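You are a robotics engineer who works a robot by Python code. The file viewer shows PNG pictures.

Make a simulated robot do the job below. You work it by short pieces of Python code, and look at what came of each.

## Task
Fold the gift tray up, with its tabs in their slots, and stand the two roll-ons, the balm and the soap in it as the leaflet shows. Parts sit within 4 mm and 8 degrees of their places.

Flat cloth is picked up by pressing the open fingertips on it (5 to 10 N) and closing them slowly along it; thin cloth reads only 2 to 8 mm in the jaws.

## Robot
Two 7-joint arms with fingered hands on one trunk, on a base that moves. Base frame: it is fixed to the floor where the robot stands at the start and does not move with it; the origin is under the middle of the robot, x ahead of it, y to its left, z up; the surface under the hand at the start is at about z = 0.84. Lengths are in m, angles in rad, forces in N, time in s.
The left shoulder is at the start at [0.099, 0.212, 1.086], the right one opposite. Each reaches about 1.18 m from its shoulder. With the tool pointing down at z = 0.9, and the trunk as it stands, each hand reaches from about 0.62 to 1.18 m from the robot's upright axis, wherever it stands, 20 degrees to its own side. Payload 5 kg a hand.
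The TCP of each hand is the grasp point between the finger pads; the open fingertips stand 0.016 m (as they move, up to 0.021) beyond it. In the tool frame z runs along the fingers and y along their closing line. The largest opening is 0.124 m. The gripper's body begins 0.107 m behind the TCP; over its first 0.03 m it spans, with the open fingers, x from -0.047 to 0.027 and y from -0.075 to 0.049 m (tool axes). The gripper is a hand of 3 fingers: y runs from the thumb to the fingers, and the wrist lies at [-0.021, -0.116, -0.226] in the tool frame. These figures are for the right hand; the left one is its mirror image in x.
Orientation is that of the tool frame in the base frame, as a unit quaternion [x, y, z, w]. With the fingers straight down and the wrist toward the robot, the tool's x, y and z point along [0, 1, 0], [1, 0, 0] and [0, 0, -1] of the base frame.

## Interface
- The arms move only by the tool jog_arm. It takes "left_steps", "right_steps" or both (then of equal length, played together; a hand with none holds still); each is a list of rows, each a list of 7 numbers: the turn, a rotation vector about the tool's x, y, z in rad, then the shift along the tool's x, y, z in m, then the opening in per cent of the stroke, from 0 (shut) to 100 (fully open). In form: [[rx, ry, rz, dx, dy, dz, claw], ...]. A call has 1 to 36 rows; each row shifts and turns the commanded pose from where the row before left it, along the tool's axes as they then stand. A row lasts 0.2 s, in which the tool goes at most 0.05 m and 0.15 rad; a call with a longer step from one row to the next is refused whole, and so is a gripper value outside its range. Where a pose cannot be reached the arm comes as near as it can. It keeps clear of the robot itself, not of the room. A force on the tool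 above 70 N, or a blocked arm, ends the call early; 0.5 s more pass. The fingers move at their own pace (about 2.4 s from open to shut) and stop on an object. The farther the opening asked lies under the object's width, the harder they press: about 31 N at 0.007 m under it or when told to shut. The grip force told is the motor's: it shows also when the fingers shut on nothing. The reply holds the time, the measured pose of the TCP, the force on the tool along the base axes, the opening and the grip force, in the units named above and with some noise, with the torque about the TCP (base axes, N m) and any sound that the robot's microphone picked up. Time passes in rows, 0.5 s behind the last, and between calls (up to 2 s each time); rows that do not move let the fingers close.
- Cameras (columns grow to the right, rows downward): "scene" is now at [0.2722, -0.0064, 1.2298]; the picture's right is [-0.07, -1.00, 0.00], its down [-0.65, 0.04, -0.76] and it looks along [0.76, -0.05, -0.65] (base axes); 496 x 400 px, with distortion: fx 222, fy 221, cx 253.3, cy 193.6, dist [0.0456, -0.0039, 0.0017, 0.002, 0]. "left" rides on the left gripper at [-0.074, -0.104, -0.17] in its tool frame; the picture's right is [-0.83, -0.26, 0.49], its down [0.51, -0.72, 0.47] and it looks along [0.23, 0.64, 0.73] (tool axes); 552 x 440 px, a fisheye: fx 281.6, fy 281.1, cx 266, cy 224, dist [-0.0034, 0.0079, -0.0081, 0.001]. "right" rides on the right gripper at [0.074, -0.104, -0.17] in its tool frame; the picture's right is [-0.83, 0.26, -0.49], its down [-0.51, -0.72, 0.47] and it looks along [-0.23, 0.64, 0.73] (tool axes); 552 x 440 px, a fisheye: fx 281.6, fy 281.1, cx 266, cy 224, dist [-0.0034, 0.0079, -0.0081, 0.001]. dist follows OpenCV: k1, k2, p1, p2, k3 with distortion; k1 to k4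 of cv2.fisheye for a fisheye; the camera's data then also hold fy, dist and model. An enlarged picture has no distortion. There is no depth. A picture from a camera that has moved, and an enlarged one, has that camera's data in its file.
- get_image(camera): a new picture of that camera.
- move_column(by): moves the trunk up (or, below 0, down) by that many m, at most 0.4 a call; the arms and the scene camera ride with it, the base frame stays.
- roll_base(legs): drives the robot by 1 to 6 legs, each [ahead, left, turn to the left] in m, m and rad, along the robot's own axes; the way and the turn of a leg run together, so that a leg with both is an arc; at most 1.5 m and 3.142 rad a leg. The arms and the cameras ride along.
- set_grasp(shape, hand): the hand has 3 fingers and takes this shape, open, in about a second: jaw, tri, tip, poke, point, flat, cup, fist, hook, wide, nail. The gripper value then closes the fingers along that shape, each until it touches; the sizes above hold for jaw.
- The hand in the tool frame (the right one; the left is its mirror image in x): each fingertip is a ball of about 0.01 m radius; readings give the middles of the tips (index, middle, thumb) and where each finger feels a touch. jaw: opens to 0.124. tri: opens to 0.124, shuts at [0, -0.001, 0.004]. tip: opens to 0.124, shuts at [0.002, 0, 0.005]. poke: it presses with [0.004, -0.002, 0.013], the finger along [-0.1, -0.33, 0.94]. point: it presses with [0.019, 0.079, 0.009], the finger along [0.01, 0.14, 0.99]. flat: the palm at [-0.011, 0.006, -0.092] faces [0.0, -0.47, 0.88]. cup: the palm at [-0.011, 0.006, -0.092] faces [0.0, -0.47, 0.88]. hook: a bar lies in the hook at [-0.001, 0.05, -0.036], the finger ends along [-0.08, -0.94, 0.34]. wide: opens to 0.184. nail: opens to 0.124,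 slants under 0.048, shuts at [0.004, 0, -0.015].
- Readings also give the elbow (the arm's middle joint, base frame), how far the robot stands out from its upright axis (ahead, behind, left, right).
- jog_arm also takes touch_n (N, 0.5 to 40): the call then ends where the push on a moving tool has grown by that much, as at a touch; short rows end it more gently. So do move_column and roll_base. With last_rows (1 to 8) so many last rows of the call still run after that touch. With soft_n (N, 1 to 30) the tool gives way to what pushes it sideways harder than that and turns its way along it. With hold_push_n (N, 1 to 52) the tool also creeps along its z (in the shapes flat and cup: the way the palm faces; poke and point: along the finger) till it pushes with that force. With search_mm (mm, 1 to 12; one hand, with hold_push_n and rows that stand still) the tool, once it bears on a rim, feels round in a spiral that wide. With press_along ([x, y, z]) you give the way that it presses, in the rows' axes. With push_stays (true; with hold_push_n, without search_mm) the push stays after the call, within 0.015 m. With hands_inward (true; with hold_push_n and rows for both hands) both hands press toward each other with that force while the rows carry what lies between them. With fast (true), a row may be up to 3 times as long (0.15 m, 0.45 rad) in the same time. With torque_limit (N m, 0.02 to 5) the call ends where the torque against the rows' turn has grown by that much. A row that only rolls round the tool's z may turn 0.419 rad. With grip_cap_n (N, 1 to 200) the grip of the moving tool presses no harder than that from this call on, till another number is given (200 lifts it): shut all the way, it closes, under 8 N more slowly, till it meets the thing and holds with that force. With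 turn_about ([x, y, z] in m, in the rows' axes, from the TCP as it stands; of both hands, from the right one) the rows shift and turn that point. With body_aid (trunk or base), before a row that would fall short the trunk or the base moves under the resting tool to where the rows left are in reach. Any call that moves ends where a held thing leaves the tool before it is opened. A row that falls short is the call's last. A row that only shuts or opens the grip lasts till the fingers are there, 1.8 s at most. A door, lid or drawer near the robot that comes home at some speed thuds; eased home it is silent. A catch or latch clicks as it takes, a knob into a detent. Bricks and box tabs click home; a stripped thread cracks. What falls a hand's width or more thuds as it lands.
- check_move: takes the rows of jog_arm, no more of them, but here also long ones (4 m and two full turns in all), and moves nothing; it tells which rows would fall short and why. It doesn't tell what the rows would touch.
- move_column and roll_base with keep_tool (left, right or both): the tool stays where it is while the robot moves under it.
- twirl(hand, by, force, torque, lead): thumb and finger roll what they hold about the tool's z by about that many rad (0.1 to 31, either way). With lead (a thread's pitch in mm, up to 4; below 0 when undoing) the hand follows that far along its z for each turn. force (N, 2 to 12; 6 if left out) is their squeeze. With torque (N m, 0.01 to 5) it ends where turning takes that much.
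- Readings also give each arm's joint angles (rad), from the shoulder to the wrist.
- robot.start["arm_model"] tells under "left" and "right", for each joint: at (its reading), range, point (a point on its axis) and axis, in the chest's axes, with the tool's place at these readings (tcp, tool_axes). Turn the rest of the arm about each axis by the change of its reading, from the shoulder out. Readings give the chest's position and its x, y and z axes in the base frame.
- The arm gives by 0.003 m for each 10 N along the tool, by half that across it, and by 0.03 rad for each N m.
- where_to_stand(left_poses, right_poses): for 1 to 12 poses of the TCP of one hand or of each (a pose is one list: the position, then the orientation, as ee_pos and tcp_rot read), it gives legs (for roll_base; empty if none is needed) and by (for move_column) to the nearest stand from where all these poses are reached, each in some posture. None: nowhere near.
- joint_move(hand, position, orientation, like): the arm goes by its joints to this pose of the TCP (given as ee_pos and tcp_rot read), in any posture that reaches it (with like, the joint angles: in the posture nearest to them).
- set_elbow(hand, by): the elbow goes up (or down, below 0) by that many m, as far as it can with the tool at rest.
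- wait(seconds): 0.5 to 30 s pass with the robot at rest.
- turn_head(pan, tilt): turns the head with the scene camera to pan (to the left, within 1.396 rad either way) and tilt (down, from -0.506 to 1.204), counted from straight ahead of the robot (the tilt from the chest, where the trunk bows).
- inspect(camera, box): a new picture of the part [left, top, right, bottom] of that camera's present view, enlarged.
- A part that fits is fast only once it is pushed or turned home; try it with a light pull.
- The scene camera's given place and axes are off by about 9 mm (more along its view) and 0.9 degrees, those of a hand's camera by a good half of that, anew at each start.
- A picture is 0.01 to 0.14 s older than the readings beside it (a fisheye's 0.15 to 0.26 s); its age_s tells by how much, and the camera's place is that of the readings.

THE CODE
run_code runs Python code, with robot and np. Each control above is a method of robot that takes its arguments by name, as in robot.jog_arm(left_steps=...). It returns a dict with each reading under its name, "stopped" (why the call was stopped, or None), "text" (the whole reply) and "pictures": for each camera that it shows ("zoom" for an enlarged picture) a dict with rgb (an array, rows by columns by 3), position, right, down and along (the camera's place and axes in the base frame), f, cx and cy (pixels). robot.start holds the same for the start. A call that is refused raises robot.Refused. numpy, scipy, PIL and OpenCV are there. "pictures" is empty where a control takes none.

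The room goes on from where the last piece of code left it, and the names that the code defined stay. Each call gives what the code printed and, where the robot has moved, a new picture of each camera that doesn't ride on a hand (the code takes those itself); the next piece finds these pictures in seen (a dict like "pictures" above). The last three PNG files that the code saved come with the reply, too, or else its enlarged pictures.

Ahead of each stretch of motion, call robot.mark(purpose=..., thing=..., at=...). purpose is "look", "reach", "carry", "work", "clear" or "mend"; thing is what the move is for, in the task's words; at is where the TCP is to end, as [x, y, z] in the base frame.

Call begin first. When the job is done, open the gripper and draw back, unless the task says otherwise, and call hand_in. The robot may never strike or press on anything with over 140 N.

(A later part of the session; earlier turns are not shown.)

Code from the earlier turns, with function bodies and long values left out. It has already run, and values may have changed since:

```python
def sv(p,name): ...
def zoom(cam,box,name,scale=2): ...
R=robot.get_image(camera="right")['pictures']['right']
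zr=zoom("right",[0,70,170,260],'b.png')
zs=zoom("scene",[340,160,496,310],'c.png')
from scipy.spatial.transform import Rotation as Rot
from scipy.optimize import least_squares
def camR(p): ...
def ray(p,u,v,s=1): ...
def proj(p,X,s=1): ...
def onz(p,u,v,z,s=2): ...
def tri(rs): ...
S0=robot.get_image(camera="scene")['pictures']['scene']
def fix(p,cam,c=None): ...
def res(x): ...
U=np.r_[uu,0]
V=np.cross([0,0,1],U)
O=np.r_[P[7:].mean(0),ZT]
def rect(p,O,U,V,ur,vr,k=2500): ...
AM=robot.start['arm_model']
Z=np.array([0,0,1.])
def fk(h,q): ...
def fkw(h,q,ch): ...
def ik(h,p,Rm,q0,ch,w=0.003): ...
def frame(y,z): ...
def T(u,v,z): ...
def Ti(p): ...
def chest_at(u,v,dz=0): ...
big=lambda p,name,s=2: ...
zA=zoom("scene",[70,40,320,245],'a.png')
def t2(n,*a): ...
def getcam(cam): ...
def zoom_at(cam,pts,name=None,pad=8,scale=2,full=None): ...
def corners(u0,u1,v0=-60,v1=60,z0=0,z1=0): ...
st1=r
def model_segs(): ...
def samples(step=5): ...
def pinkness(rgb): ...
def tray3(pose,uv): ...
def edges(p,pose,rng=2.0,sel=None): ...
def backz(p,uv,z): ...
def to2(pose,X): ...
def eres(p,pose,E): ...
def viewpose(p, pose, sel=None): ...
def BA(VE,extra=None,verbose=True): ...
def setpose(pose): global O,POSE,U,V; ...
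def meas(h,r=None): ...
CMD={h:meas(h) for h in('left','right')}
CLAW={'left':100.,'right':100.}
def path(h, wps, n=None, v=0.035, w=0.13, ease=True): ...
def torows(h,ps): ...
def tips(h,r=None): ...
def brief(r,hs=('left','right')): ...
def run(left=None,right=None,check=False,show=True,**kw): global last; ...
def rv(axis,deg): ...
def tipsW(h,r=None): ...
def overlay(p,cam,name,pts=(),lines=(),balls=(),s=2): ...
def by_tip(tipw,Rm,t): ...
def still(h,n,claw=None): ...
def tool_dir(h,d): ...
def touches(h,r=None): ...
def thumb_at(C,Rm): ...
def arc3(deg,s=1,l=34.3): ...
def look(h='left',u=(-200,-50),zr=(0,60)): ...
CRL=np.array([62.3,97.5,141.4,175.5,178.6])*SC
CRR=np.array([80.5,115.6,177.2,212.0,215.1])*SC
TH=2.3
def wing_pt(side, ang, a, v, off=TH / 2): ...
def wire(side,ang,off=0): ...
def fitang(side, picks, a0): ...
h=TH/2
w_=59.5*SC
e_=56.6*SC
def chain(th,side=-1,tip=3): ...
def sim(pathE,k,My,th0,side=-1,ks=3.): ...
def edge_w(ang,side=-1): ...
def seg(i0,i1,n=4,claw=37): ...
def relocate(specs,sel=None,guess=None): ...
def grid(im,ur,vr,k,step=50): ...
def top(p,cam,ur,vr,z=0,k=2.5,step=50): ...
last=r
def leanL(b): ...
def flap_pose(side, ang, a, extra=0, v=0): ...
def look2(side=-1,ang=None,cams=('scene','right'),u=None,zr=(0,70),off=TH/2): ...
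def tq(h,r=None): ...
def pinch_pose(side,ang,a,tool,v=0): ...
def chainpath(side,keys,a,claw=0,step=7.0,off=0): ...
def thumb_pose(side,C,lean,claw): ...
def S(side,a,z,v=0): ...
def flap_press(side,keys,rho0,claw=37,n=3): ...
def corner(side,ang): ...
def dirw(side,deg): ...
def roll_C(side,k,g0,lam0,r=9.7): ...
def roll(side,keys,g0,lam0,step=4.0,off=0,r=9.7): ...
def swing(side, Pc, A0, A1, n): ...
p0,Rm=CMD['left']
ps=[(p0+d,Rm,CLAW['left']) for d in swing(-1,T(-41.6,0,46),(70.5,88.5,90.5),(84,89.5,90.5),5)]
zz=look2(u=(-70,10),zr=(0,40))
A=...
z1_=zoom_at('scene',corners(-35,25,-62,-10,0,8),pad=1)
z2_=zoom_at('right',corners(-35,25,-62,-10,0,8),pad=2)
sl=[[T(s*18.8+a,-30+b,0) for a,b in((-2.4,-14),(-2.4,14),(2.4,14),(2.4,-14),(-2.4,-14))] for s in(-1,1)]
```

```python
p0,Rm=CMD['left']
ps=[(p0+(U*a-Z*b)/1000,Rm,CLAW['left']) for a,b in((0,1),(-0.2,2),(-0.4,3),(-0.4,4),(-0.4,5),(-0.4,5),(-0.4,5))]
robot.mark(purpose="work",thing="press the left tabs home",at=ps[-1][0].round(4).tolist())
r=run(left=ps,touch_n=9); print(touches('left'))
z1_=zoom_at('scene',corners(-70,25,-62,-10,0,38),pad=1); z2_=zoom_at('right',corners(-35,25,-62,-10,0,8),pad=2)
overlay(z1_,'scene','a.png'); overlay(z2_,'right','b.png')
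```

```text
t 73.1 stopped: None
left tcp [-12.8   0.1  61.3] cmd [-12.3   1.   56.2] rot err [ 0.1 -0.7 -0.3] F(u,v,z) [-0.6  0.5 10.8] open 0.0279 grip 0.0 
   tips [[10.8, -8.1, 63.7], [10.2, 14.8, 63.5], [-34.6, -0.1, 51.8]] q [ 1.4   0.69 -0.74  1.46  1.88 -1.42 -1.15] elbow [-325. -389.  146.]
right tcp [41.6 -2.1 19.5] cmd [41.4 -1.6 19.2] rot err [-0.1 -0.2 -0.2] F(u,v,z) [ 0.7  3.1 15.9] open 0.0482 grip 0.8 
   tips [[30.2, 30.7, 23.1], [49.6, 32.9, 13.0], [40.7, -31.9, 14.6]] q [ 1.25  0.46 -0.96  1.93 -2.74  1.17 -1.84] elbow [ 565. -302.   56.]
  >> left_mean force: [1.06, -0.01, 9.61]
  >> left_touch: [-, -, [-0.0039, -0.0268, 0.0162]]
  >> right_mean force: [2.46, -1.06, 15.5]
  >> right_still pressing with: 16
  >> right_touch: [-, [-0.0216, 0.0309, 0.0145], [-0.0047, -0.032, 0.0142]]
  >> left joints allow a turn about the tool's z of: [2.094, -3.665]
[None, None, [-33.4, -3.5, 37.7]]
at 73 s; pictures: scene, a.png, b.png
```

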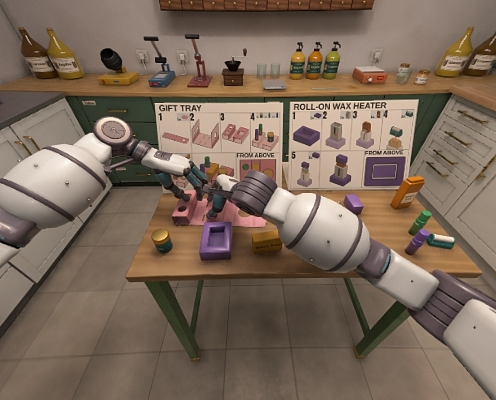

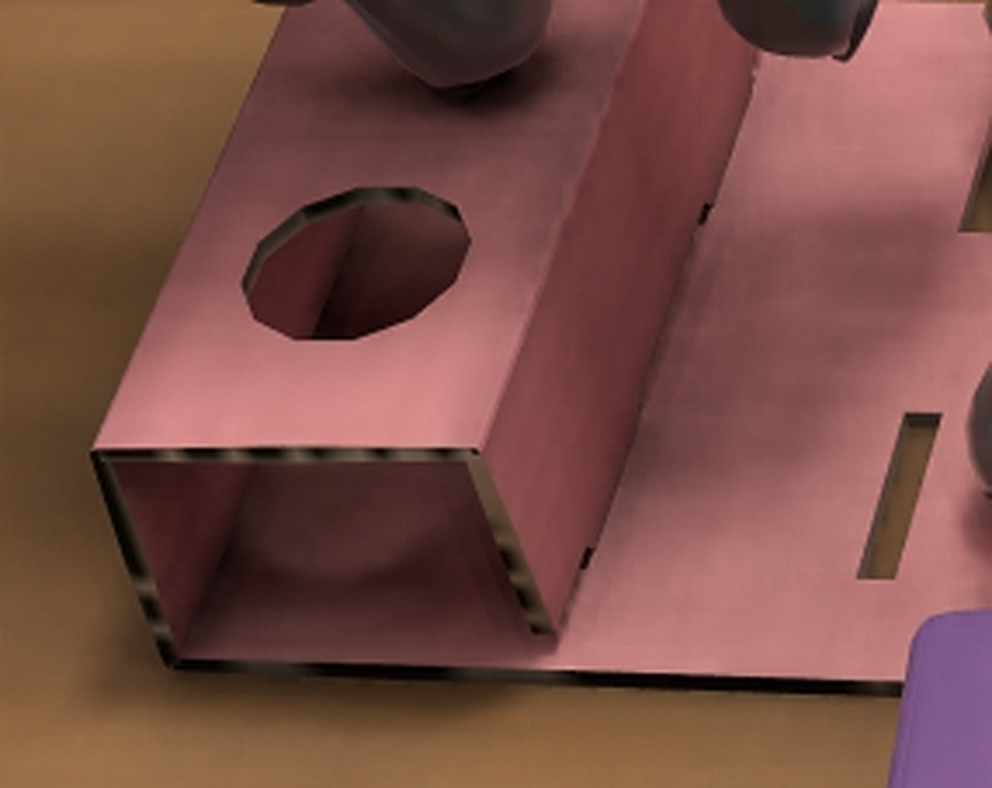

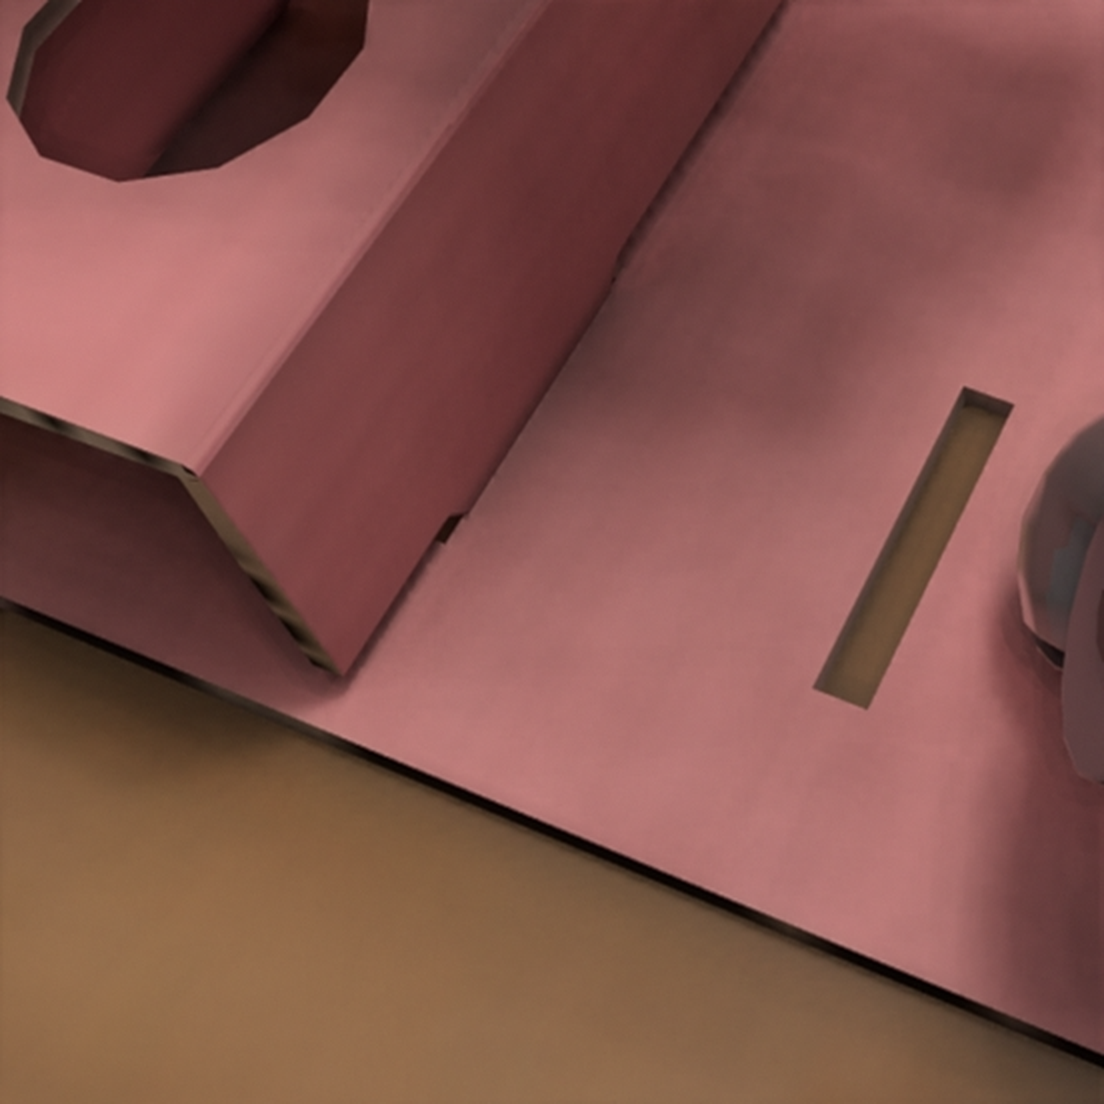

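```python
def onv(p,uv,v,s=2):
    o,d=ray(p,*uv,s); return Ti(o+d*(v/1000-(o-O)@V)/(d@V))
p=fix(z1_,'scene')
sl=[Ti(onz(p,*uv,O[2])) for uv in((857,579),(894,580),(906,413),(942,414))]; print(np.round(sl,1))
edge=[Ti(onz(p,*uv,O[2])) for uv in((180,659),(400,666),(700,676),(890,682))]; print(np.round(edge,1))
ve=np.mean([e[1] for e in edge])
for n,uv,dv in (('TLo',(92,450),0),('TLi',(106,462),0),('TRo',(481,449),0),('TRi',(468,461),0),('shO',(556,636),2.9),('shI',(534,634),2.9),('BLo',(168,669),0),('BLi',(180,659),0)): print(n,onv(p,uv,ve+dv).round(1))
p=fix(z2_,'right')
print(np.round([Ti(onz(p,*uv,O[2])) for uv in((813,688),(866,709),(964,386),(1014,405),(433,541),(445,544))],1))
edge=[Ti(onz(p,*uv,O[2])) for uv in((10,602),(400,762),(800,929),(1090,1050))]; print(np.round(edge,1)); ve=np.mean([e[1] for e in edge])
for n,uv,dv in (('TRo',(199,471),0),('TRi',(178,476),0),('top',(5,400),0),('shO',(343,677),2.9),('shI',(314,665),2.9),('tabroot',(452,515),16.6),('tabend',(467,514),17.6)): print(n,onv(p,uv,ve+dv).round(1))
print(last['text'])
```

```text
[[ 16.7 -46.3   0. ]
 [ 21.2 -46.3   0. ]
 [ 17.  -18.5   0. ]
 [ 21.6 -18.6   0. ]]
[[-61.3 -61.8   0. ]
 [-34.8 -61.9   0. ]
 [  1.3 -62.2   0. ]
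 [ 24.  -62.4   0. ]]
TLo [-63.1 -62.1  36.4]
TLi [-61.9 -62.1  34.4]
TRo [-17.6 -62.1  38.2]
TRi [-19.5 -62.1  36.2]
shO [-16.2 -59.2   3. ]
shI [-18.8 -59.2   3.2]
BLo [-63.  -62.1  -1.5]
BLi [-61.1 -62.1   0.4]
[[ 16.3 -45.1   0. ]
 [ 20.8 -45.2   0. ]
 [ 16.4 -17.4   0. ]
 [ 21.1 -17.5   0. ]
 [-17.6 -45.1   0. ]
 [-16.5 -45.    0. ]]
[[-45.2 -61.    0. ]
 [-10.1 -61.    0. ]
 [ 23.4 -61.2   0. ]
 [ 46.1 -61.3   0. ]]
TRo [-16.9 -61.1  39. ]
TRi [-19.1 -61.1  36.8]
top [-32.4 -61.1  38.2]
shO [-16.1 -58.2   3.8]
shI [-18.6 -58.2   3.8]
tabroot [-15.3 -44.5   4.7]
tabend [-14.8 -43.5   3.4]
t: 73.1
left_ee_pos: [0.8207, 0.2424, 0.9042]
left_tcp_rot: [0.966, -0.207, -0.027, 0.151]
left_force: [0.7, 0.4, 10.8]
left_mean force: [1.06, -0.01, 9.61]
left_wrist_torque: [0.2, -0.07, -0.03]
left_opening: 0.0279
left_grasp_force: 0.0
left_shape: jaw
left_fingertips: [[-0.008, 0.0232, 0.0048], [0.0149, 0.0224, 0.005], [-0.0004, -0.0237, 0.0024]]
left_touch: [-, -, [-0.0039, -0.0268, 0.0162]]
left_joint angles: [1.403, 0.688, -0.74, 1.461, 1.881, -1.422, -1.148]
left_elbow: [0.5908, 0.6853, 0.9892]
right_ee_pos: [0.7968, 0.1935, 0.8624]
right_tcp_rot: [0.781, 0.567, 0.242, -0.1]
right_force: [2.5, -1.9, 15.9]
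right_mean force: [2.46, -1.06, 15.5]
right_still pressing with: 16
right_wrist_torque: [-0.09, -0.09, -0.05]
right_opening: 0.0482
right_grasp_force: 0.8
right_shape: jaw
right_fingertips: [[0.0078, 0.0337, 0.0049], [-0.0142, 0.0333, 0.004], [0.0019, -0.03, 0.0026]]
right_touch: [-, [-0.0216, 0.0309, 0.0145], [-0.0047, -0.032, 0.0142]]
right_joint angles: [1.255, 0.461, -0.958, 1.927, -2.742, 1.169, -1.838]
right_elbow: [0.3117, -0.1646, 0.8989]
left joints allow a turn about the tool's z of: [2.094, -3.665]
trunk travel left (down, up): [-0.406, 0.157]
robot x, y, heading: [0.0606, 0.3387, -0.318]
stands out: [0.847, 0.27, 0.592, 0.488]
chest position: [0.1171, 0.3171, 1.2194]
chest axes: [[0.83, -0.271, -0.4876], [0.3106, 0.9505, 0.0004], [0.4634, -0.1518, 0.8731]]
head pan, tilt: [-0.068, 0.703]
at 73 s; pictures: none, as the robot has not moved
```

```python
p0,Rm=CMD['left']
ps=[(p0+(U*a+Z*b)/1000,Rm,CLAW['left']) for a,b in((0,3),(0,5.6),(-1,5.9),(-1.9,5.6),(-1.9,4.5),(-1.7,3.3),(-1.5,2),(-1.4,0.5),(-1.3,-1),(-1.3,-2.5),(-1.3,-2.5),(-1.3,-2.5))]
r=run(left=ps,touch_n=14); print(touches('left'))
z1_=zoom_at('scene',corners(-70,25,-62,-10,0,38),pad=1); z2_=zoom_at('right',corners(-35,25,-62,-10,0,8),pad=2)
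overlay(z1_,'scene','a.png'); overlay(z2_,'right','b.png')
```

```text
t 75.9 stopped: None
left tcp [-15.8  -0.7  60.1] cmd [-13.6   1.   53.7] rot err [ 0.5 -0.7 -0.3] F(u,v,z) [-1.8 -1.2 10.2] open 0.0261 grip 0.1 
   tips [[7.7, -8.9, 62.4], [7.2, 14.0, 62.1], [-35.5, 0.1, 49.5]] q [ 1.4   0.69 -0.74  1.46  1.88 -1.43 -1.15] elbow [-327. -389.  145.]
right tcp [41.3 -2.3 17.9] cmd [41.4 -1.6 19.2] rot err [-0.1 -0.2 -0.2] F(u,v,z) [ 0.3  2.5 16. ] open 0.0482 grip 0.2 
   tips [[29.8, 30.5, 21.5], [49.3, 32.6, 11.4], [40.4, -32.1, 13.0]] q [ 1.25  0.46 -0.96  1.93 -2.74  1.17 -1.84] elbow [ 565. -302.   56.]
  >> left_mean force: [0.94, 3.62, 10.98]
  >> left_touch: [-, -, [-0.0057, -0.0269, 0.0151]]
  >> right_mean force: [2.09, -2.02, 14.84]
  >> right_still pressing with: 16
  >> right_touch: [-, [-0.0215, 0.0319, 0.0148], [-0.0049, -0.0323, 0.015]]
  >> left joints allow a turn about the tool's z of: [2.094, -3.665]
  >> heard: click, click
[None, None, [-37.0, -6.1, 37.6]]
at 76 s; pictures: scene, a.png, b.png
```

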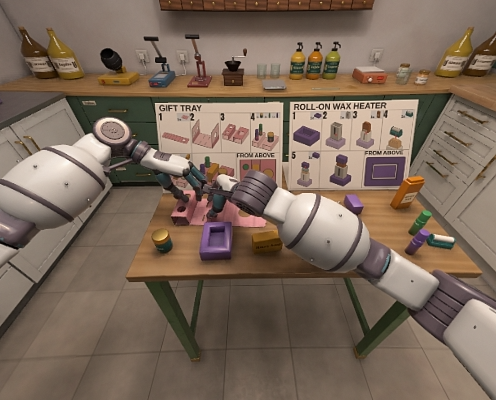

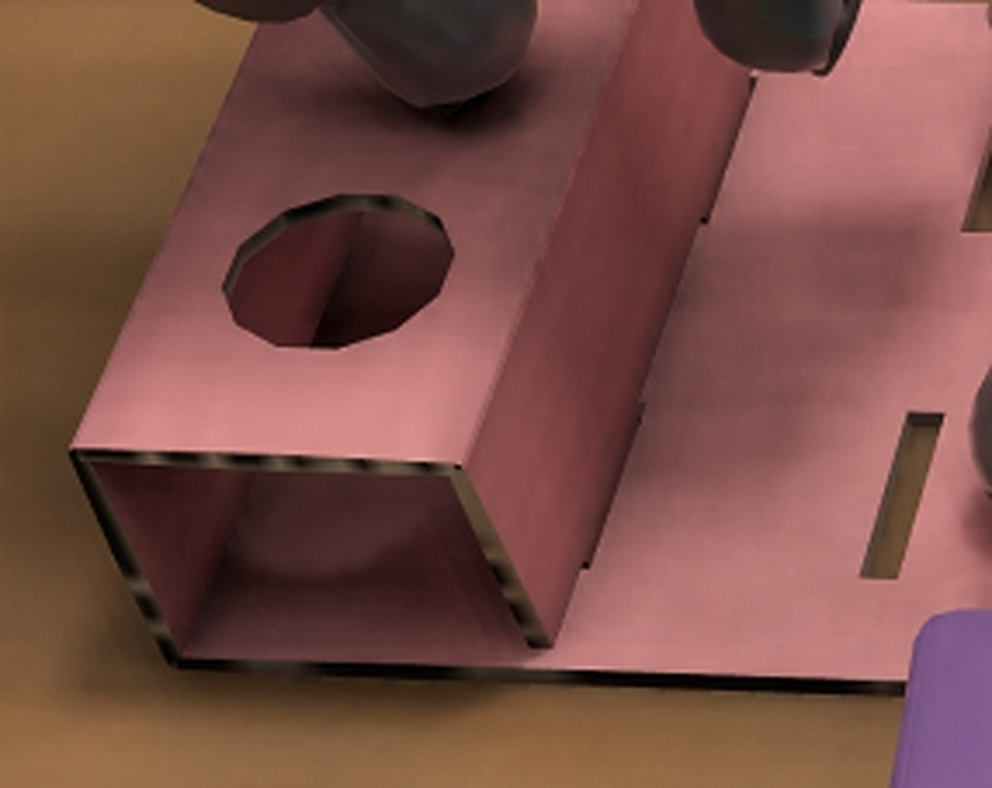

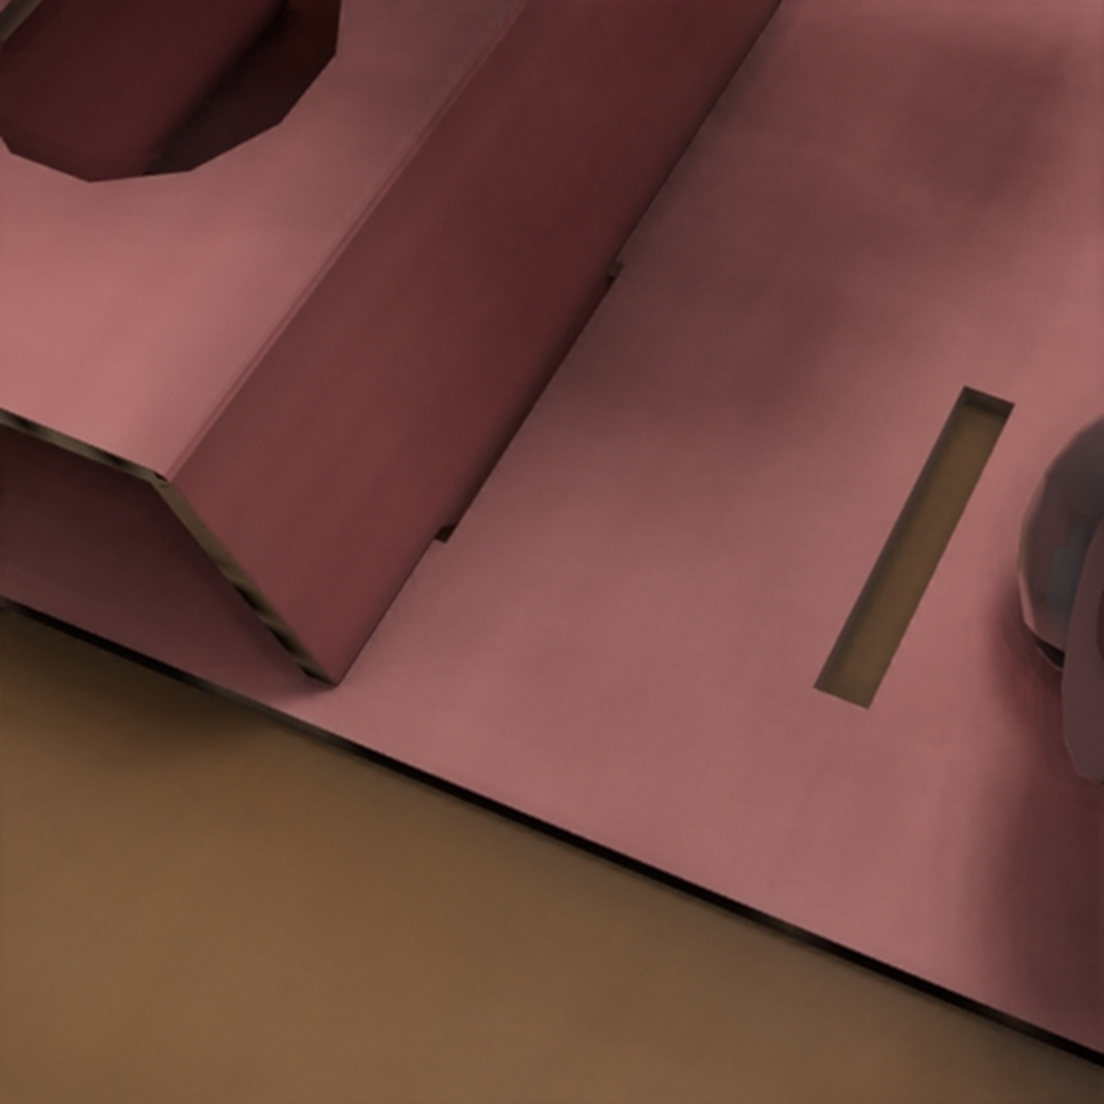

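```python
RLv=frame(U,-Z)
pa=path('left',[(CMD['left'][0]+0.012*Z,CMD['left'][1],26),(T(-41,0,66),RLv,52)],n=6)
robot.mark(purpose="reach",thing="gift tray's left tube",at=T(-41,0,28).round(4).tolist())
r=run(left=pa)
z1_=zoom_at('scene',corners(-70,25,-62,-10,0,38),pad=1); z2_=zoom_at('right',corners(-70,25,-62,62,0,38),pad=2)
overlay(z1_,'scene','a.png'); overlay(z2_,'right','b.png')
```

```text
t 77.6 stopped: None
left tcp [-40.6  -0.4  66.4] cmd [-41.  -0.  66.] rot err [-0.  -0.2 -0.3] F(u,v,z) [ 0.5 -0.3 -0.1] open 0.0608 grip 0.0 
   tips [[1.2, -9.3, 60.6], [0.5, 15.8, 61.7], [-83.6, -0.3, 62.2]] q [ 1.52  0.7  -0.85  1.52  1.68 -1.52 -1.02] elbow [-331. -373.  182.]
right tcp [41.2 -1.9 17.9] cmd [41.4 -1.6 19.2] rot err [-0.  -0.2  0.1] F(u,v,z) [ 1.2  1.6 16.9] open 0.0486 grip 1.1 
   tips [[29.6, 30.8, 21.5], [49.0, 33.0, 11.4], [39.8, -32.9, 12.8]] q [ 1.25  0.46 -0.96  1.93 -2.74  1.17 -1.84] elbow [ 565. -302.   56.]
  >> right_still pressing with: 16
  >> right_touch: [-, [-0.0207, 0.0306, 0.0147], [-0.0046, -0.0333, 0.0145]]
  >> left joints allow a turn about the tool's z of: [2.094, -3.665]
at 78 s; pictures: scene, a.png, b.png
```

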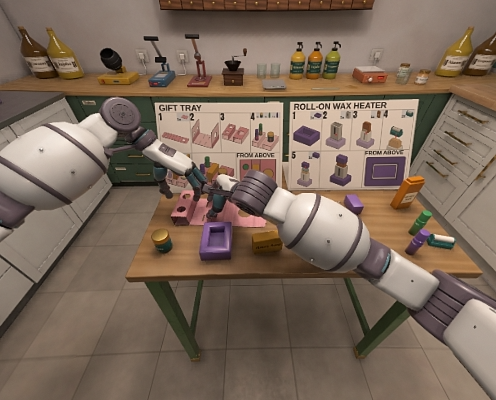

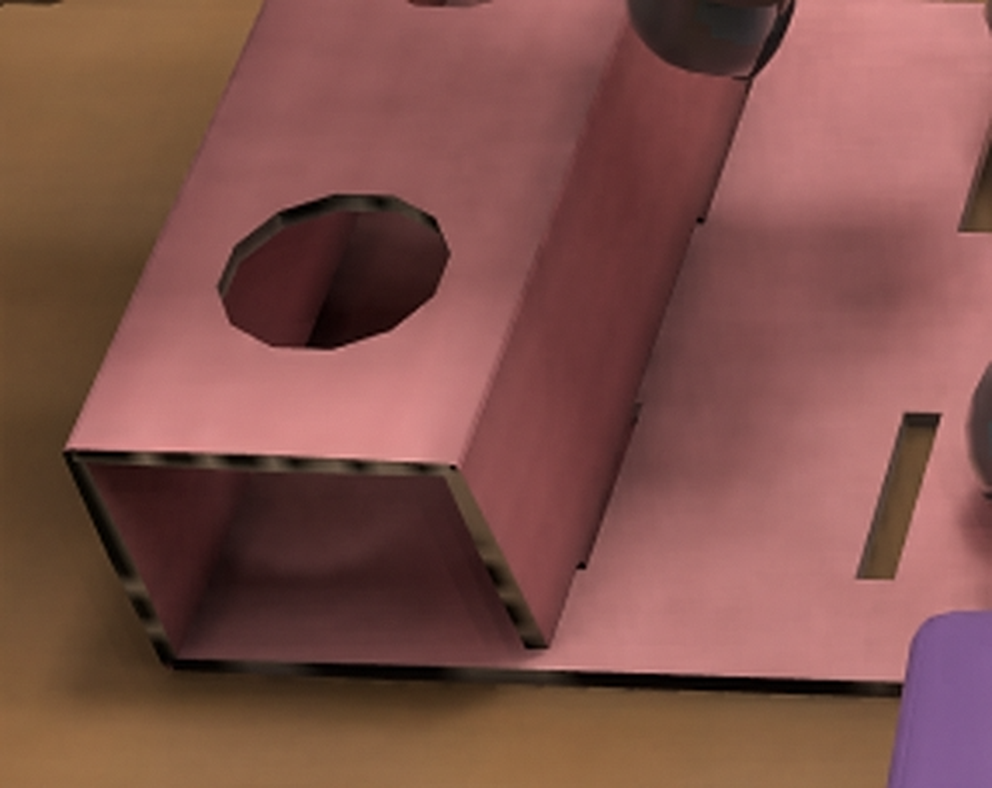

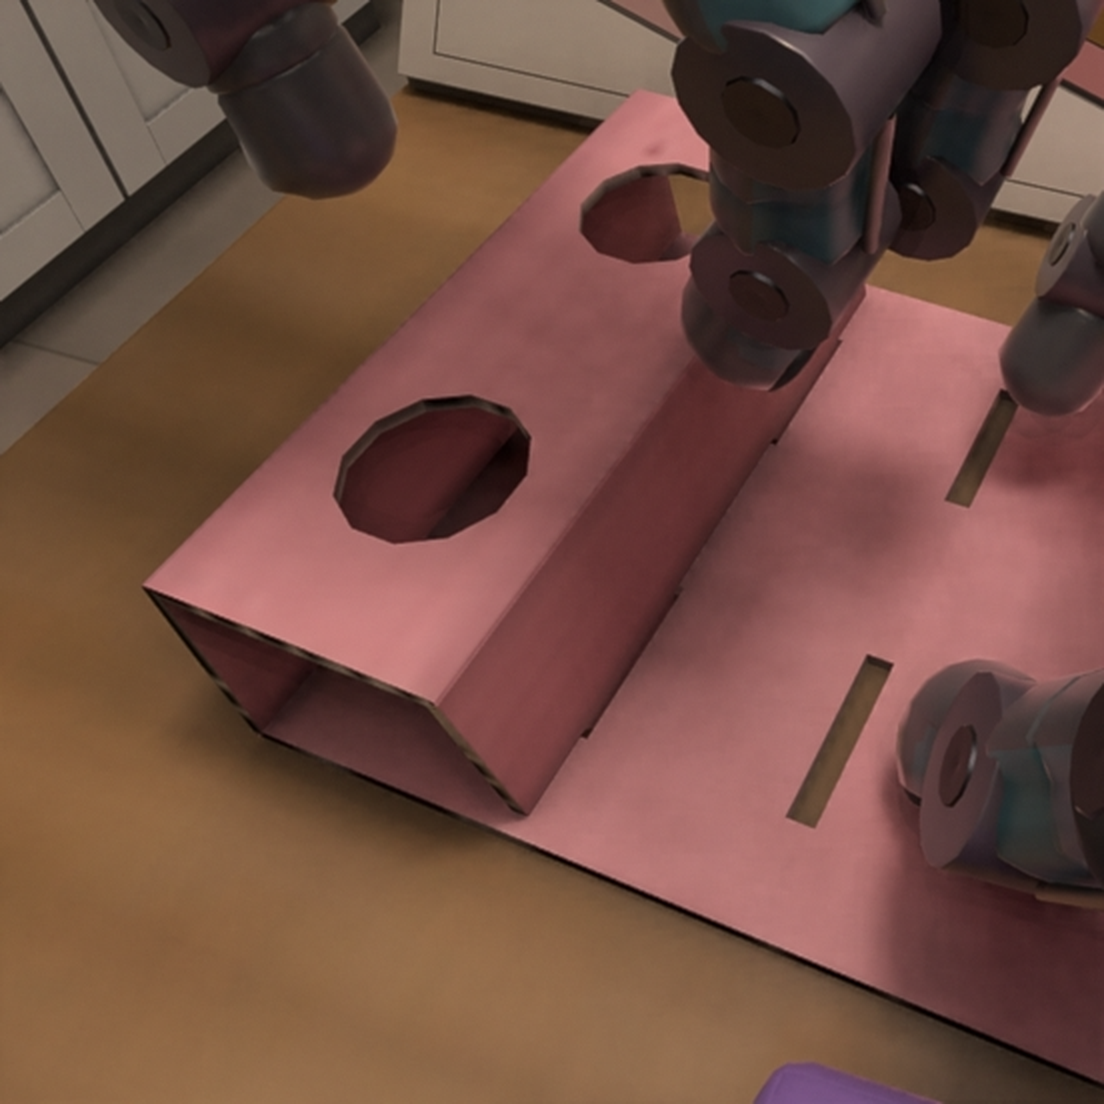

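```python
pg=T(-42.3,0,26)
r=run(left=path('left',[(pg,RLv,50)],n=4)+[(pg,RLv,c) for c in(42,34,28,28)],grip_cap_n=9); print(touches('left'))
z2_=zoom_at('right',corners(-70,25,-62,62,0,38),pad=2); overlay(z2_,'right','a.png')
robot.mark(purpose="work",thing="square the gift tray's left tube",at=(pg+0.004*U).round(4).tolist())
r=run(left=[(pg+U*d/1000,RLv,28) for d in(1,2,3,4,4,4)],touch_n=6); print(touches('left'))
z2b=zoom_at('right',corners(-70,25,-62,62,0,38),pad=2); overlay(z2b,'right','b.png')
```

```text
t 80.9 stopped: None
left tcp [-42.5  -0.3  25.9] cmd [-42.3   0.   26. ] rot err [-0.  -0.1 -0.3] F(u,v,z) [ 1.3  1.  -0.3] open 0.0447 grip 8.9 
   tips [[-11.4, -9.0, 21.0], [-9.9, 15.9, 20.9], [-74.8, 0.2, 22.2]] q [ 1.48  0.7  -0.87  1.5   1.66 -1.48 -1.06] elbow [-332. -377.  170.]
right tcp [41.2 -2.1 17.9] cmd [41.4 -1.6 19.2] rot err [-0.  -0.2  0.1] F(u,v,z) [ 0.5  2.5 16.4] open 0.0486 grip 0.2 
   tips [[29.6, 30.7, 21.5], [49.0, 32.9, 11.4], [39.7, -33.1, 12.8]] q [ 1.26  0.46 -0.96  1.93 -2.74  1.17 -1.84] elbow [ 565. -302.   56.]
  >> left_mean force: [0.07, -0.46, 0.08]
  >> left_touch: [[-0.0088, 0.0238, 0.005], [0.0158, 0.024, 0.0048], [0.0003, -0.0224, 0.0023]]
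  >> right_mean force: [1.24, -1.45, 16.15]
  >> right_still pressing with: 16
  >> right_touch: [-, [-0.0208, 0.0312, 0.0154], [-0.0048, -0.0327, 0.0148]]
  >> left joints allow a turn about the tool's z of: [2.094, -3.665]
[[-18.8, -9.2, 20.9], [-18.5, 15.4, 21.1], [-64.9, 0.2, 23.6]]
t 82.3 stopped: None
left tcp [-41.9   0.2  26.7] cmd [-38.3  -0.   26. ] rot err [ 0.1 -0.1 -0.2] F(u,v,z) [-3.6  0.4  0.5] open 0.0432 grip 9.3 
   tips [[-12.0, -7.3, 22.3], [-10.3, 16.2, 23.1], [-75.7, 0.6, 23.4]] q [ 1.48  0.7  -0.87  1.5   1.66 -1.48 -1.06] elbow [-333. -377.  170.]
right tcp [41.1 -2.  17.9] cmd [41.4 -1.6 19.2] rot err [-0.1 -0.1  0.1] F(u,v,z) [ 0.8  1.3 16.8] open 0.0486 grip 0.5 
   tips [[29.5, 30.8, 21.4], [49.0, 33.0, 11.4], [39.7, -33.0, 12.8]] q [ 1.26  0.46 -0.96  1.93 -2.74  1.17 -1.84] elbow [ 565. -302.   56.]
  >> left_mean force: [2.35, 3.62, 0.21]
  >> left_touch: [[-0.0082, 0.0224, 0.0055], [0.016, 0.0216, 0.0052], [0.0003, -0.0249, 0.0027]]
  >> right_mean force: [0.61, -2.26, 16.62]
  >> right_still pressing with: 16
  >> right_touch: [-, [-0.0214, 0.0313, 0.015], [-0.0054, -0.033, 0.0151]]
  >> left joints allow a turn about the tool's z of: [2.094, -3.665]
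[[-19.5, -8.0, 21.1], [-20.2, 16.2, 21.5], [-66.8, 0.6, 24.1]]
at 82 s; pictures: scene, a.png, b.png
```

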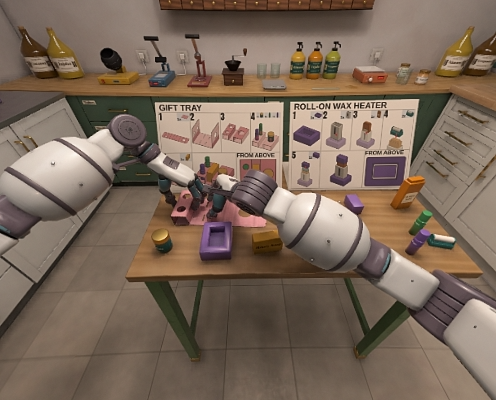

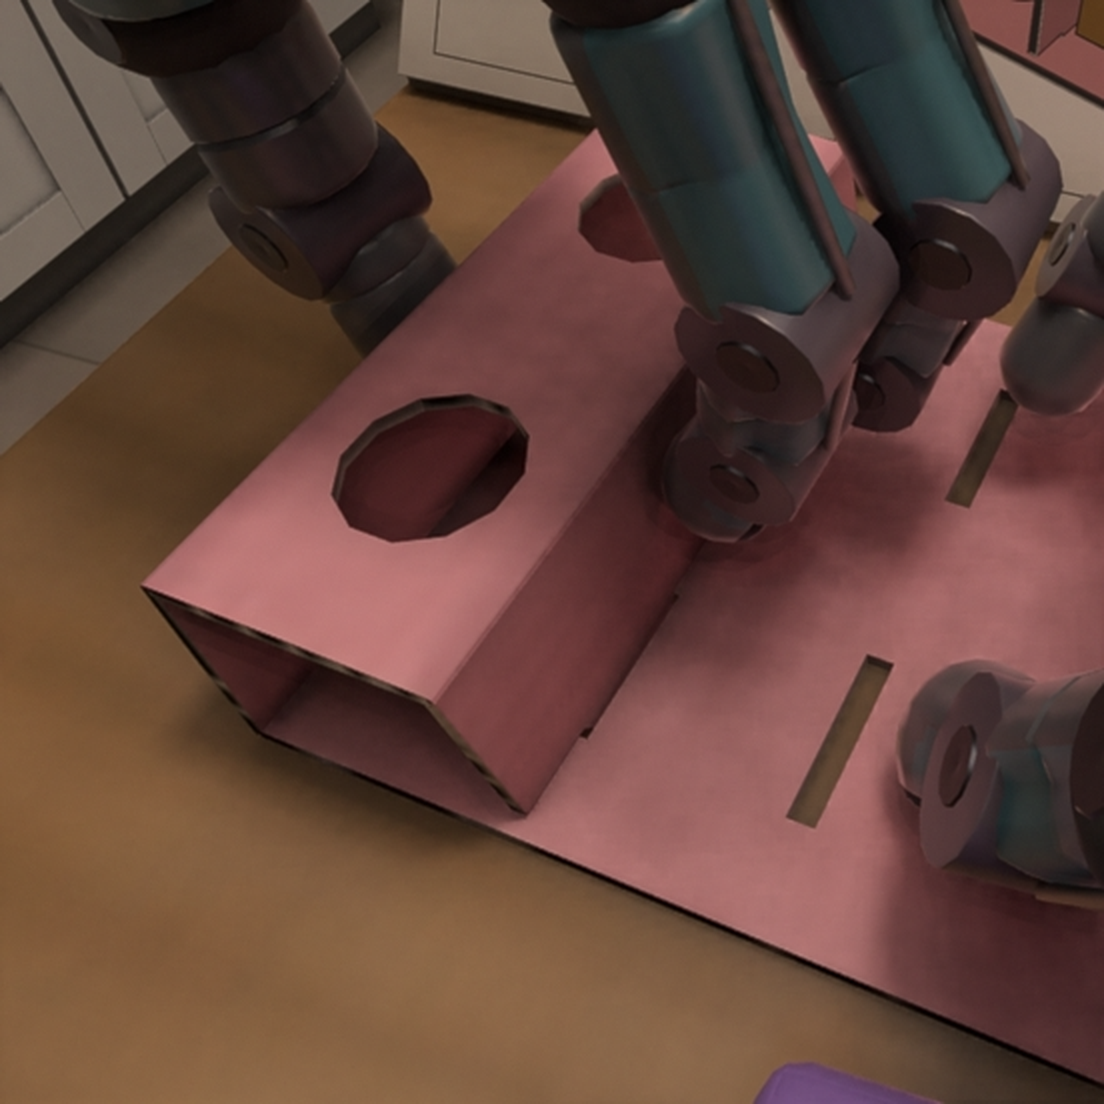

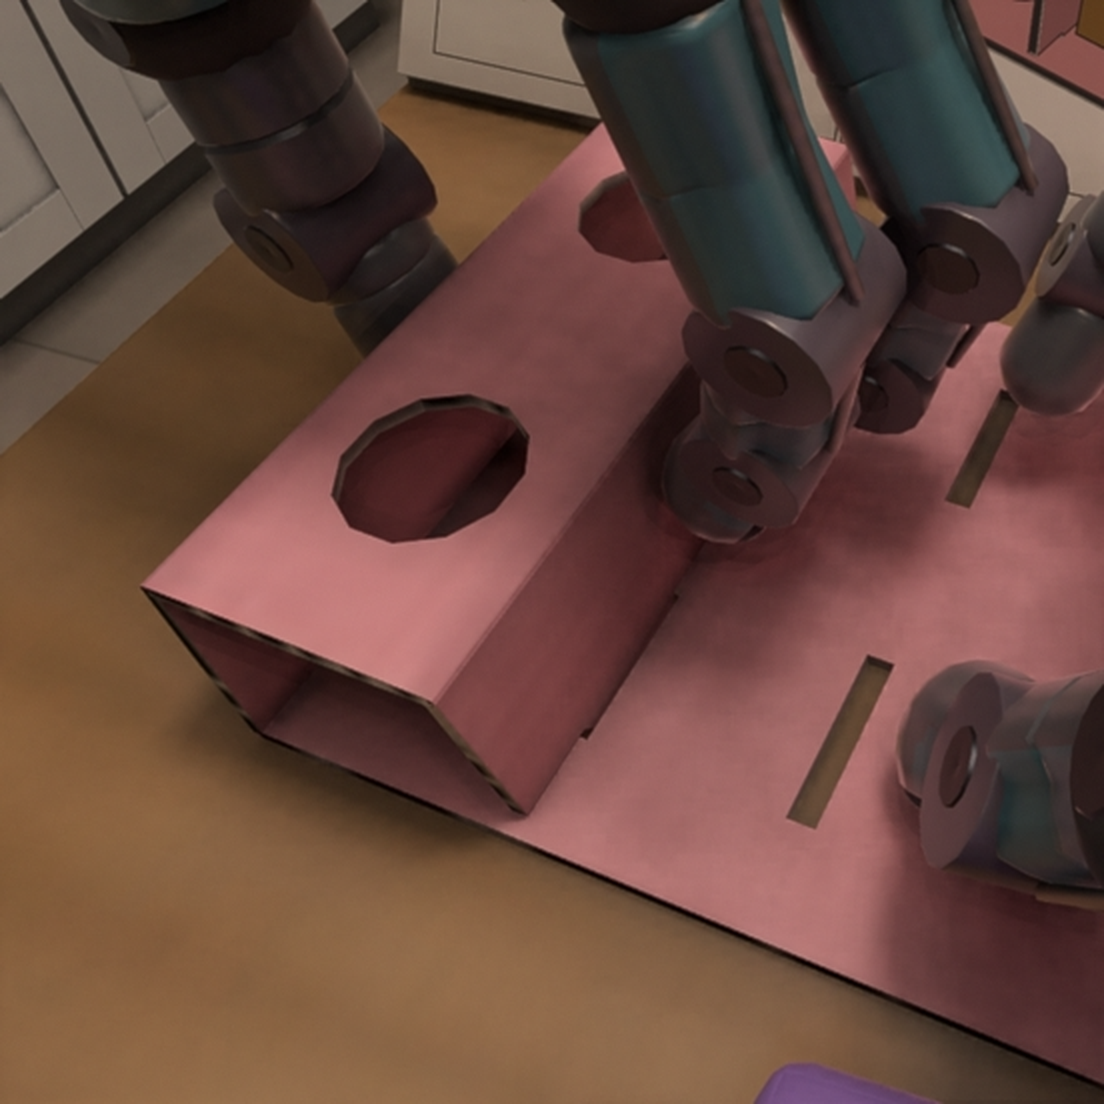

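```python
fs=fix(zs,'scene'); fA=fix(zA,'scene'); fr=fix(zr,'right'); fR=fix(R,'right'); fS=fix(S0,'scene')
S1=fix(st1['pictures']['scene'] if st1.get('pictures') else getcam('scene'),'scene')
def lineheight(p,base,top_,s):
    B=onz(p,*base,O[2]-TH/1000,s); o,d=ray(p,*top_,s); t=((B-o)[:2]@d[:2])/(d[:2]@d[:2]); return B,(o+d*t)
OB={}
for n,p,b,t_,s in (('purple',fs,(366,612),(468,480),2),('wax',fs,(470,300),(595,98),2),('cap',fs,(100,262),(115,180),2),('sleeve',fA,(843,728),(857,588),2)):
    B,Tp=lineheight(p,b,t_,s); OB[n]=(B,Tp[2]); print(n,Ti(B).round(),Ti(Tp).round())
print('green top',Ti(onz(fs,577,356,OB['purple'][1])).round())
print('sleeve top corners',[Ti(onz(fA,*uv,O[2]+0.095)).round().tolist() for uv in((818,550),(893,553),(897,632),(815,625))])
OB['green']=(onz(fs,577,356,OB['purple'][1]),OB['purple'][1])
def chest(r=None): r=r or last; return (np.array(r['chest position']),np.array(r['chest axes']).T)
def clear(h,q):
    p,Rm,pts=fkw(h,q,chest()); el=pts[3]; wr=(pts[5]+pts[6])/2; out={}
    for n,(B,zt) in OB.items():
        ts=np.linspace(0,1,30); X=wr+(el-wr)*ts[:,None]; rad=np.interp(ts,[0,.15,.3,.55,.75,1],[.055,.052,.066,.062,.042,.055])
        dxy=np.maximum(np.linalg.norm(X[:,:2]-B[:2],axis=1)-(0.035 if n in('sleeve','wax','cap') else 0.012),0); dz=np.maximum(X[:,2]-zt,0)
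        out[n]=round(float((np.hypot(dxy,dz)-rad).min()*1000))
    return Ti(el).round(),out
qn=np.array(last['right_joint angles']); print(clear('right',qn))
PIV=T(-63.5,0,-TH)
def tilt(ps,tau,lift=1.0):
    Rt=rv(V,-tau); return (PIV+Rt@(ps[0]-PIV)+Z*lift/1000*min(1,tau/5),Rt@ps[1],*ps[2:])
pp=tilt(flap_pose(1,(0,0,26),21),26); print(Ti(pp[0]),pp[1][:,2]@U)
hov=(pp[0]-0.035*pp[1][:,2],pp[1])
ql=np.array([1.6,0.72,-0.95,1.45,1.9-np.pi,1.55,-1.2+np.pi])
for nm,ps in (('hover',hov),('vert',pinch_pose(1,(1,6,74),21,0)),('roll0',thumb_pose(1,S(1,189,9),-25,50)),('end',thumb_pose(1,S(1,35,50),-22,5))):
    q,e=ik('right',ps[0],ps[1],ql,chest()); print(nm,q.round(2),round(e,4),clear('right',q))
```

```text
purple [ 599. -126.   -2.] [ 599. -126.   76.]
wax [655.  52.  -2.] [653.  53. 108.]
cap [499.  20.  -2.] [494.  21.  45.]
sleeve [398. -84.  -2.] [394. -85. 103.]
green top [641. -59.  76.]
sleeve top corners [[367.0, -52.0, 95.0], [405.0, -41.0, 95.0], [418.0, -100.0, 95.0], [380.0, -109.0, 95.0]]
(array([ 567., -304.,   58.]), {'purple': 111, 'wax': 276, 'cap': 174, 'sleeve': 27, 'green': 189})
[168.3164   0.     125.2372] -0.6156614753256581
hover [ 1.34  0.73 -0.72  1.69 -1.08  1.01  2.16] 0.0 (array([ 682., -314.,  137.]), {'purple': 60, 'wax': 145, 'cap': 119, 'sleeve': 58, 'green': 107})
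vert [ 1.54  0.63 -1.02  1.65 -1.62  1.26  2.51] 0.0001 (array([ 633., -257.,  174.]), {'purple': 86, 'wax': 179, 'cap': 128, 'sleeve': 41, 'green': 142})
roll0 [ 1.35  0.66 -0.88  1.63 -1.32  1.    2.21] 0.0001 (array([ 650., -301.,  120.]), {'purple': 45, 'wax': 158, 'cap': 75, 'sleeve': -13, 'green': 107})
end [ 1.46  0.45 -0.96  1.57 -1.53  0.99  2.43] 0.0001 (array([ 554., -247.,  126.]), {'purple': 72, 'wax': 221, 'cap': 127, 'sleeve': -1, 'green': 147})
at 82 s; pictures: none, as the robot has not moved
```

```python
CMD['right']=(meas('right')[0]-0.004*Z,meas('right')[1])
robot.mark(purpose="clear",thing="gift tray's floor",at=T(120,-10,170).round(4).tolist())
pr_=path('right',[(T(52,-2,45),CMD['right'][1],42),(T(120,-10,80),CMD['right'][1],50)],n=5)
r=run(left=[(pg,RLv,28)],right=pr_)
robot.mark(purpose="reach",thing="gift tray's right flap",at=hov[0].round(4).tolist())
r=robot.move_column(by=0.10,keep_tool="left"); last=r; brief(r); print(r['chest position'],r['chest axes'])
CMD['right']=meas('right')
def ik_el(h,p,Rm,q0,zel):
    rg=np.array(AM[h]['range']); ch=chest()
    def f(q):
        a,b,pts=fkw(h,q,ch); return np.r_[(a-p),0.2*Rot.from_matrix(b@Rm.T).as_rotvec(),0.0005*(q-q0),0.05*(Ti(pts[3])[2]-zel)/1000]
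    s=least_squares(f,np.clip(q0,rg[:,0]+1e-3,rg[:,1]-1e-3),bounds=(rg[:,0],rg[:,1])); return s.x,np.linalg.norm(s.fun[:6])
for nm,ps in (('hover',hov),('vert',pinch_pose(1,(1,6,74),21,0)),('roll0',thumb_pose(1,S(1,189,9),-25,50)),('end',thumb_pose(1,S(1,35,50),-22,5))):
    for zel in(200,280):
        q,e=ik_el('right',ps[0],ps[1],ql,zel); print(nm,q.round(2),round(e,4),clear('right',q))
```

```text
t 84.4 stopped: None
left tcp [-43.5  -1.3  27.7] cmd [-42.3   0.   26. ] rot err [ 0.1 -0.1 -0.3] F(u,v,z) [-0.1 -0.7 -0.5] open 0.0436 grip 9.5 
   tips [[-12.1, -10.0, 22.9], [-11.6, 14.1, 22.4], [-75.3, -1.0, 24.6]] q [ 1.48  0.71 -0.87  1.5   1.66 -1.48 -1.06] elbow [-331. -378.  171.]
right tcp [120.  -10.2  74.6] cmd [120. -10.  80.] rot err [ 0.2  0.6 -0.1] F(u,v,z) [ 0.4 -0.2 -0.1] open 0.0606 grip 0.0 
   tips [[107.6, 30.3, 78.1], [128.0, 31.1, 66.8], [121.3, -51.4, 67.1]] q [ 1.29  0.62 -0.88  2.06 -2.58  1.22 -1.86] elbow [ 635. -311.   93.]
  >> left_touch: [[-0.008, 0.0238, 0.004], [0.0166, 0.0241, 0.0055], [0.0004, -0.0238, 0.0028]]
  >> left joints allow a turn about the tool's z of: [2.094, -3.665]
  >> right joints allow a turn about the tool's z of: [5.934, -0.873]
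t 86.7 stopped: None
left tcp [-44.2  -0.7  25.4] cmd [-42.3   0.   26. ] rot err [-0.1 -0.1 -0.2] F(u,v,z) [-1.2  0.   2.2] open 0.0437 grip 8.9 
   tips [[-12.7, -9.3, 20.7], [-12.3, 14.8, 20.3], [-76.0, -0.4, 22.2]] q [ 1.26  0.64 -0.96  1.3   1.65 -1.37 -1.23] elbow [-302. -401.  251.]
right tcp [120.  -10.4 175.2] cmd [120. -10.  80.] rot err [ 0.2  0.4 -0.1] F(u,v,z) [ 0.1  0.2 -0.3] open 0.0611 grip 0.1 
   tips [[107.6, 30.1, 178.8], [128.0, 30.9, 167.5], [121.2, -51.6, 167.6]] q [ 1.24  0.67 -1.05  1.98 -2.54  1.1  -1.78] elbow [ 654. -315.  247.]
  >> left_touch: [[-0.0076, 0.0236, 0.0051], [0.0161, 0.0237, 0.0047], [0.0, -0.0239, 0.0034]]
[0.0878, 0.327, 1.3251] [[0.8998, -0.294, -0.3225], [0.3106, 0.9505, 0.0], [0.3065, -0.1002, 0.9466]]
hover [ 1.07  0.64 -0.71  1.51 -1.09  1.04  1.96] 0.0 (array([ 651., -352.,  200.]), {'purple': 103, 'wax': 170, 'cap': 142, 'sleeve': 73, 'green': 148})
hover [ 1.29  0.77 -1.1   1.51 -0.76  0.86  1.79] 0.0 (array([ 693., -327.,  280.]), {'purple': 134, 'wax': 173, 'cap': 160, 'sleeve': 99, 'green': 162})
vert [ 1.16  0.5  -0.86  1.47 -1.78  1.29  2.32] 0.0 (array([ 585., -311.,  200.]), {'purple': 134, 'wax': 221, 'cap': 152, 'sleeve': 53, 'green': 187})
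vert [ 1.38  0.61 -1.23  1.47 -1.55  1.06  2.35] 0.0 (array([ 622., -280.,  280.]), {'purple': 157, 'wax': 217, 'cap': 165, 'sleeve': 80, 'green': 195})
roll0 [ 1.12  0.58 -0.94  1.41 -1.26  0.96  1.97] 0.0 (array([ 621., -331.,  200.]), {'purple': 93, 'wax': 183, 'cap': 102, 'sleeve': 12, 'green': 148})
roll0 [ 1.36  0.67 -1.35  1.41 -0.92  0.76  1.83] 0.0 (array([ 648., -295.,  280.]), {'purple': 116, 'wax': 179, 'cap': 114, 'sleeve': 35, 'green': 156})
end [ 1.2   0.39 -0.98  1.37 -1.48  0.94  2.2 ] 0.0 (array([ 530., -290.,  200.]), {'purple': 150, 'wax': 261, 'cap': 172, 'sleeve': 43, 'green': 217})
end [ 1.42  0.47 -1.35  1.37 -1.16  0.72  2.12] 0.0 (array([ 559., -252.,  280.]), {'purple': 177, 'wax': 254, 'cap': 185, 'sleeve': 73, 'green': 225})
at 87 s; pictures: scene
```

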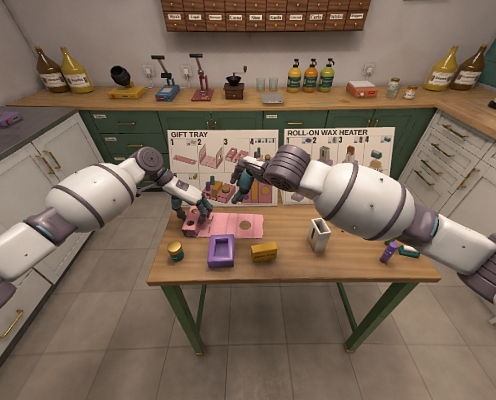

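```python
q0=np.array(last['right_joint angles']); q1,e=ik_el('right',hov[0],hov[1],np.array([1.29,0.77,-1.1,1.51,-0.76,0.86,1.79]),275)
for t in np.linspace(0,1,9):
    q=q0+(q1-q0)*t; p,Rm,pts=fkw('right',q,chest())
    print(Ti(p).round(),'thumb',Ti(p+Rm@[0,-.045,.01]).round(),'fing',Ti(p+Rm@[0,.065,-.03]).round(),'cam',Ti(p+Rm@[.074,-.104,-.17]).round(),clear('right',q)[1]['sleeve'])
z=zoom_at('scene',corners(-70,440,-200,100,0,100),pad=3); overlay(z,'scene','a.png',lines=wire(1,(0,0,0),h)+wire(-1,(86,94,86),-h))
```

```text
[120. -10. 175.] thumb [118. -54. 162.] fing [131.  53. 208.] cam [ 149. -132.  347.] 145
[110. -12. 168.] thumb [ 94. -55. 176.] fing [145.  50. 166.] cam [174. -70. 362.] 133
[111.  -3. 164.] thumb [ 88. -30. 194.] fing [158.  36. 128.] cam [219.  -7. 347.] 123
[121.  12. 157.] thumb [101.   9. 199.] fing [165.  13. 101.] cam [273.  37. 304.] 114
[139.  25. 144.] thumb [131.  47. 184.] fing [164. -15.  91.] cam [325.  48. 245.] 108
[158.  28. 129.] thumb [166.  67. 152.] fing [158. -38. 102.] cam [361.  25. 194.] 103
[174.  20. 120.] thumb [196.  60. 119.] fing [150. -46. 131.] cam [377. -18. 169.] 99
[183.   8. 127.] thumb [214.  33. 103.] fing [148. -34. 173.] cam [378. -58. 180.] 97
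[190.   0. 153.] thumb [219.  -0. 117.] fing [157.   0. 216.] cam [376. -74. 223.] 98
at 87 s; pictures: a.png
```

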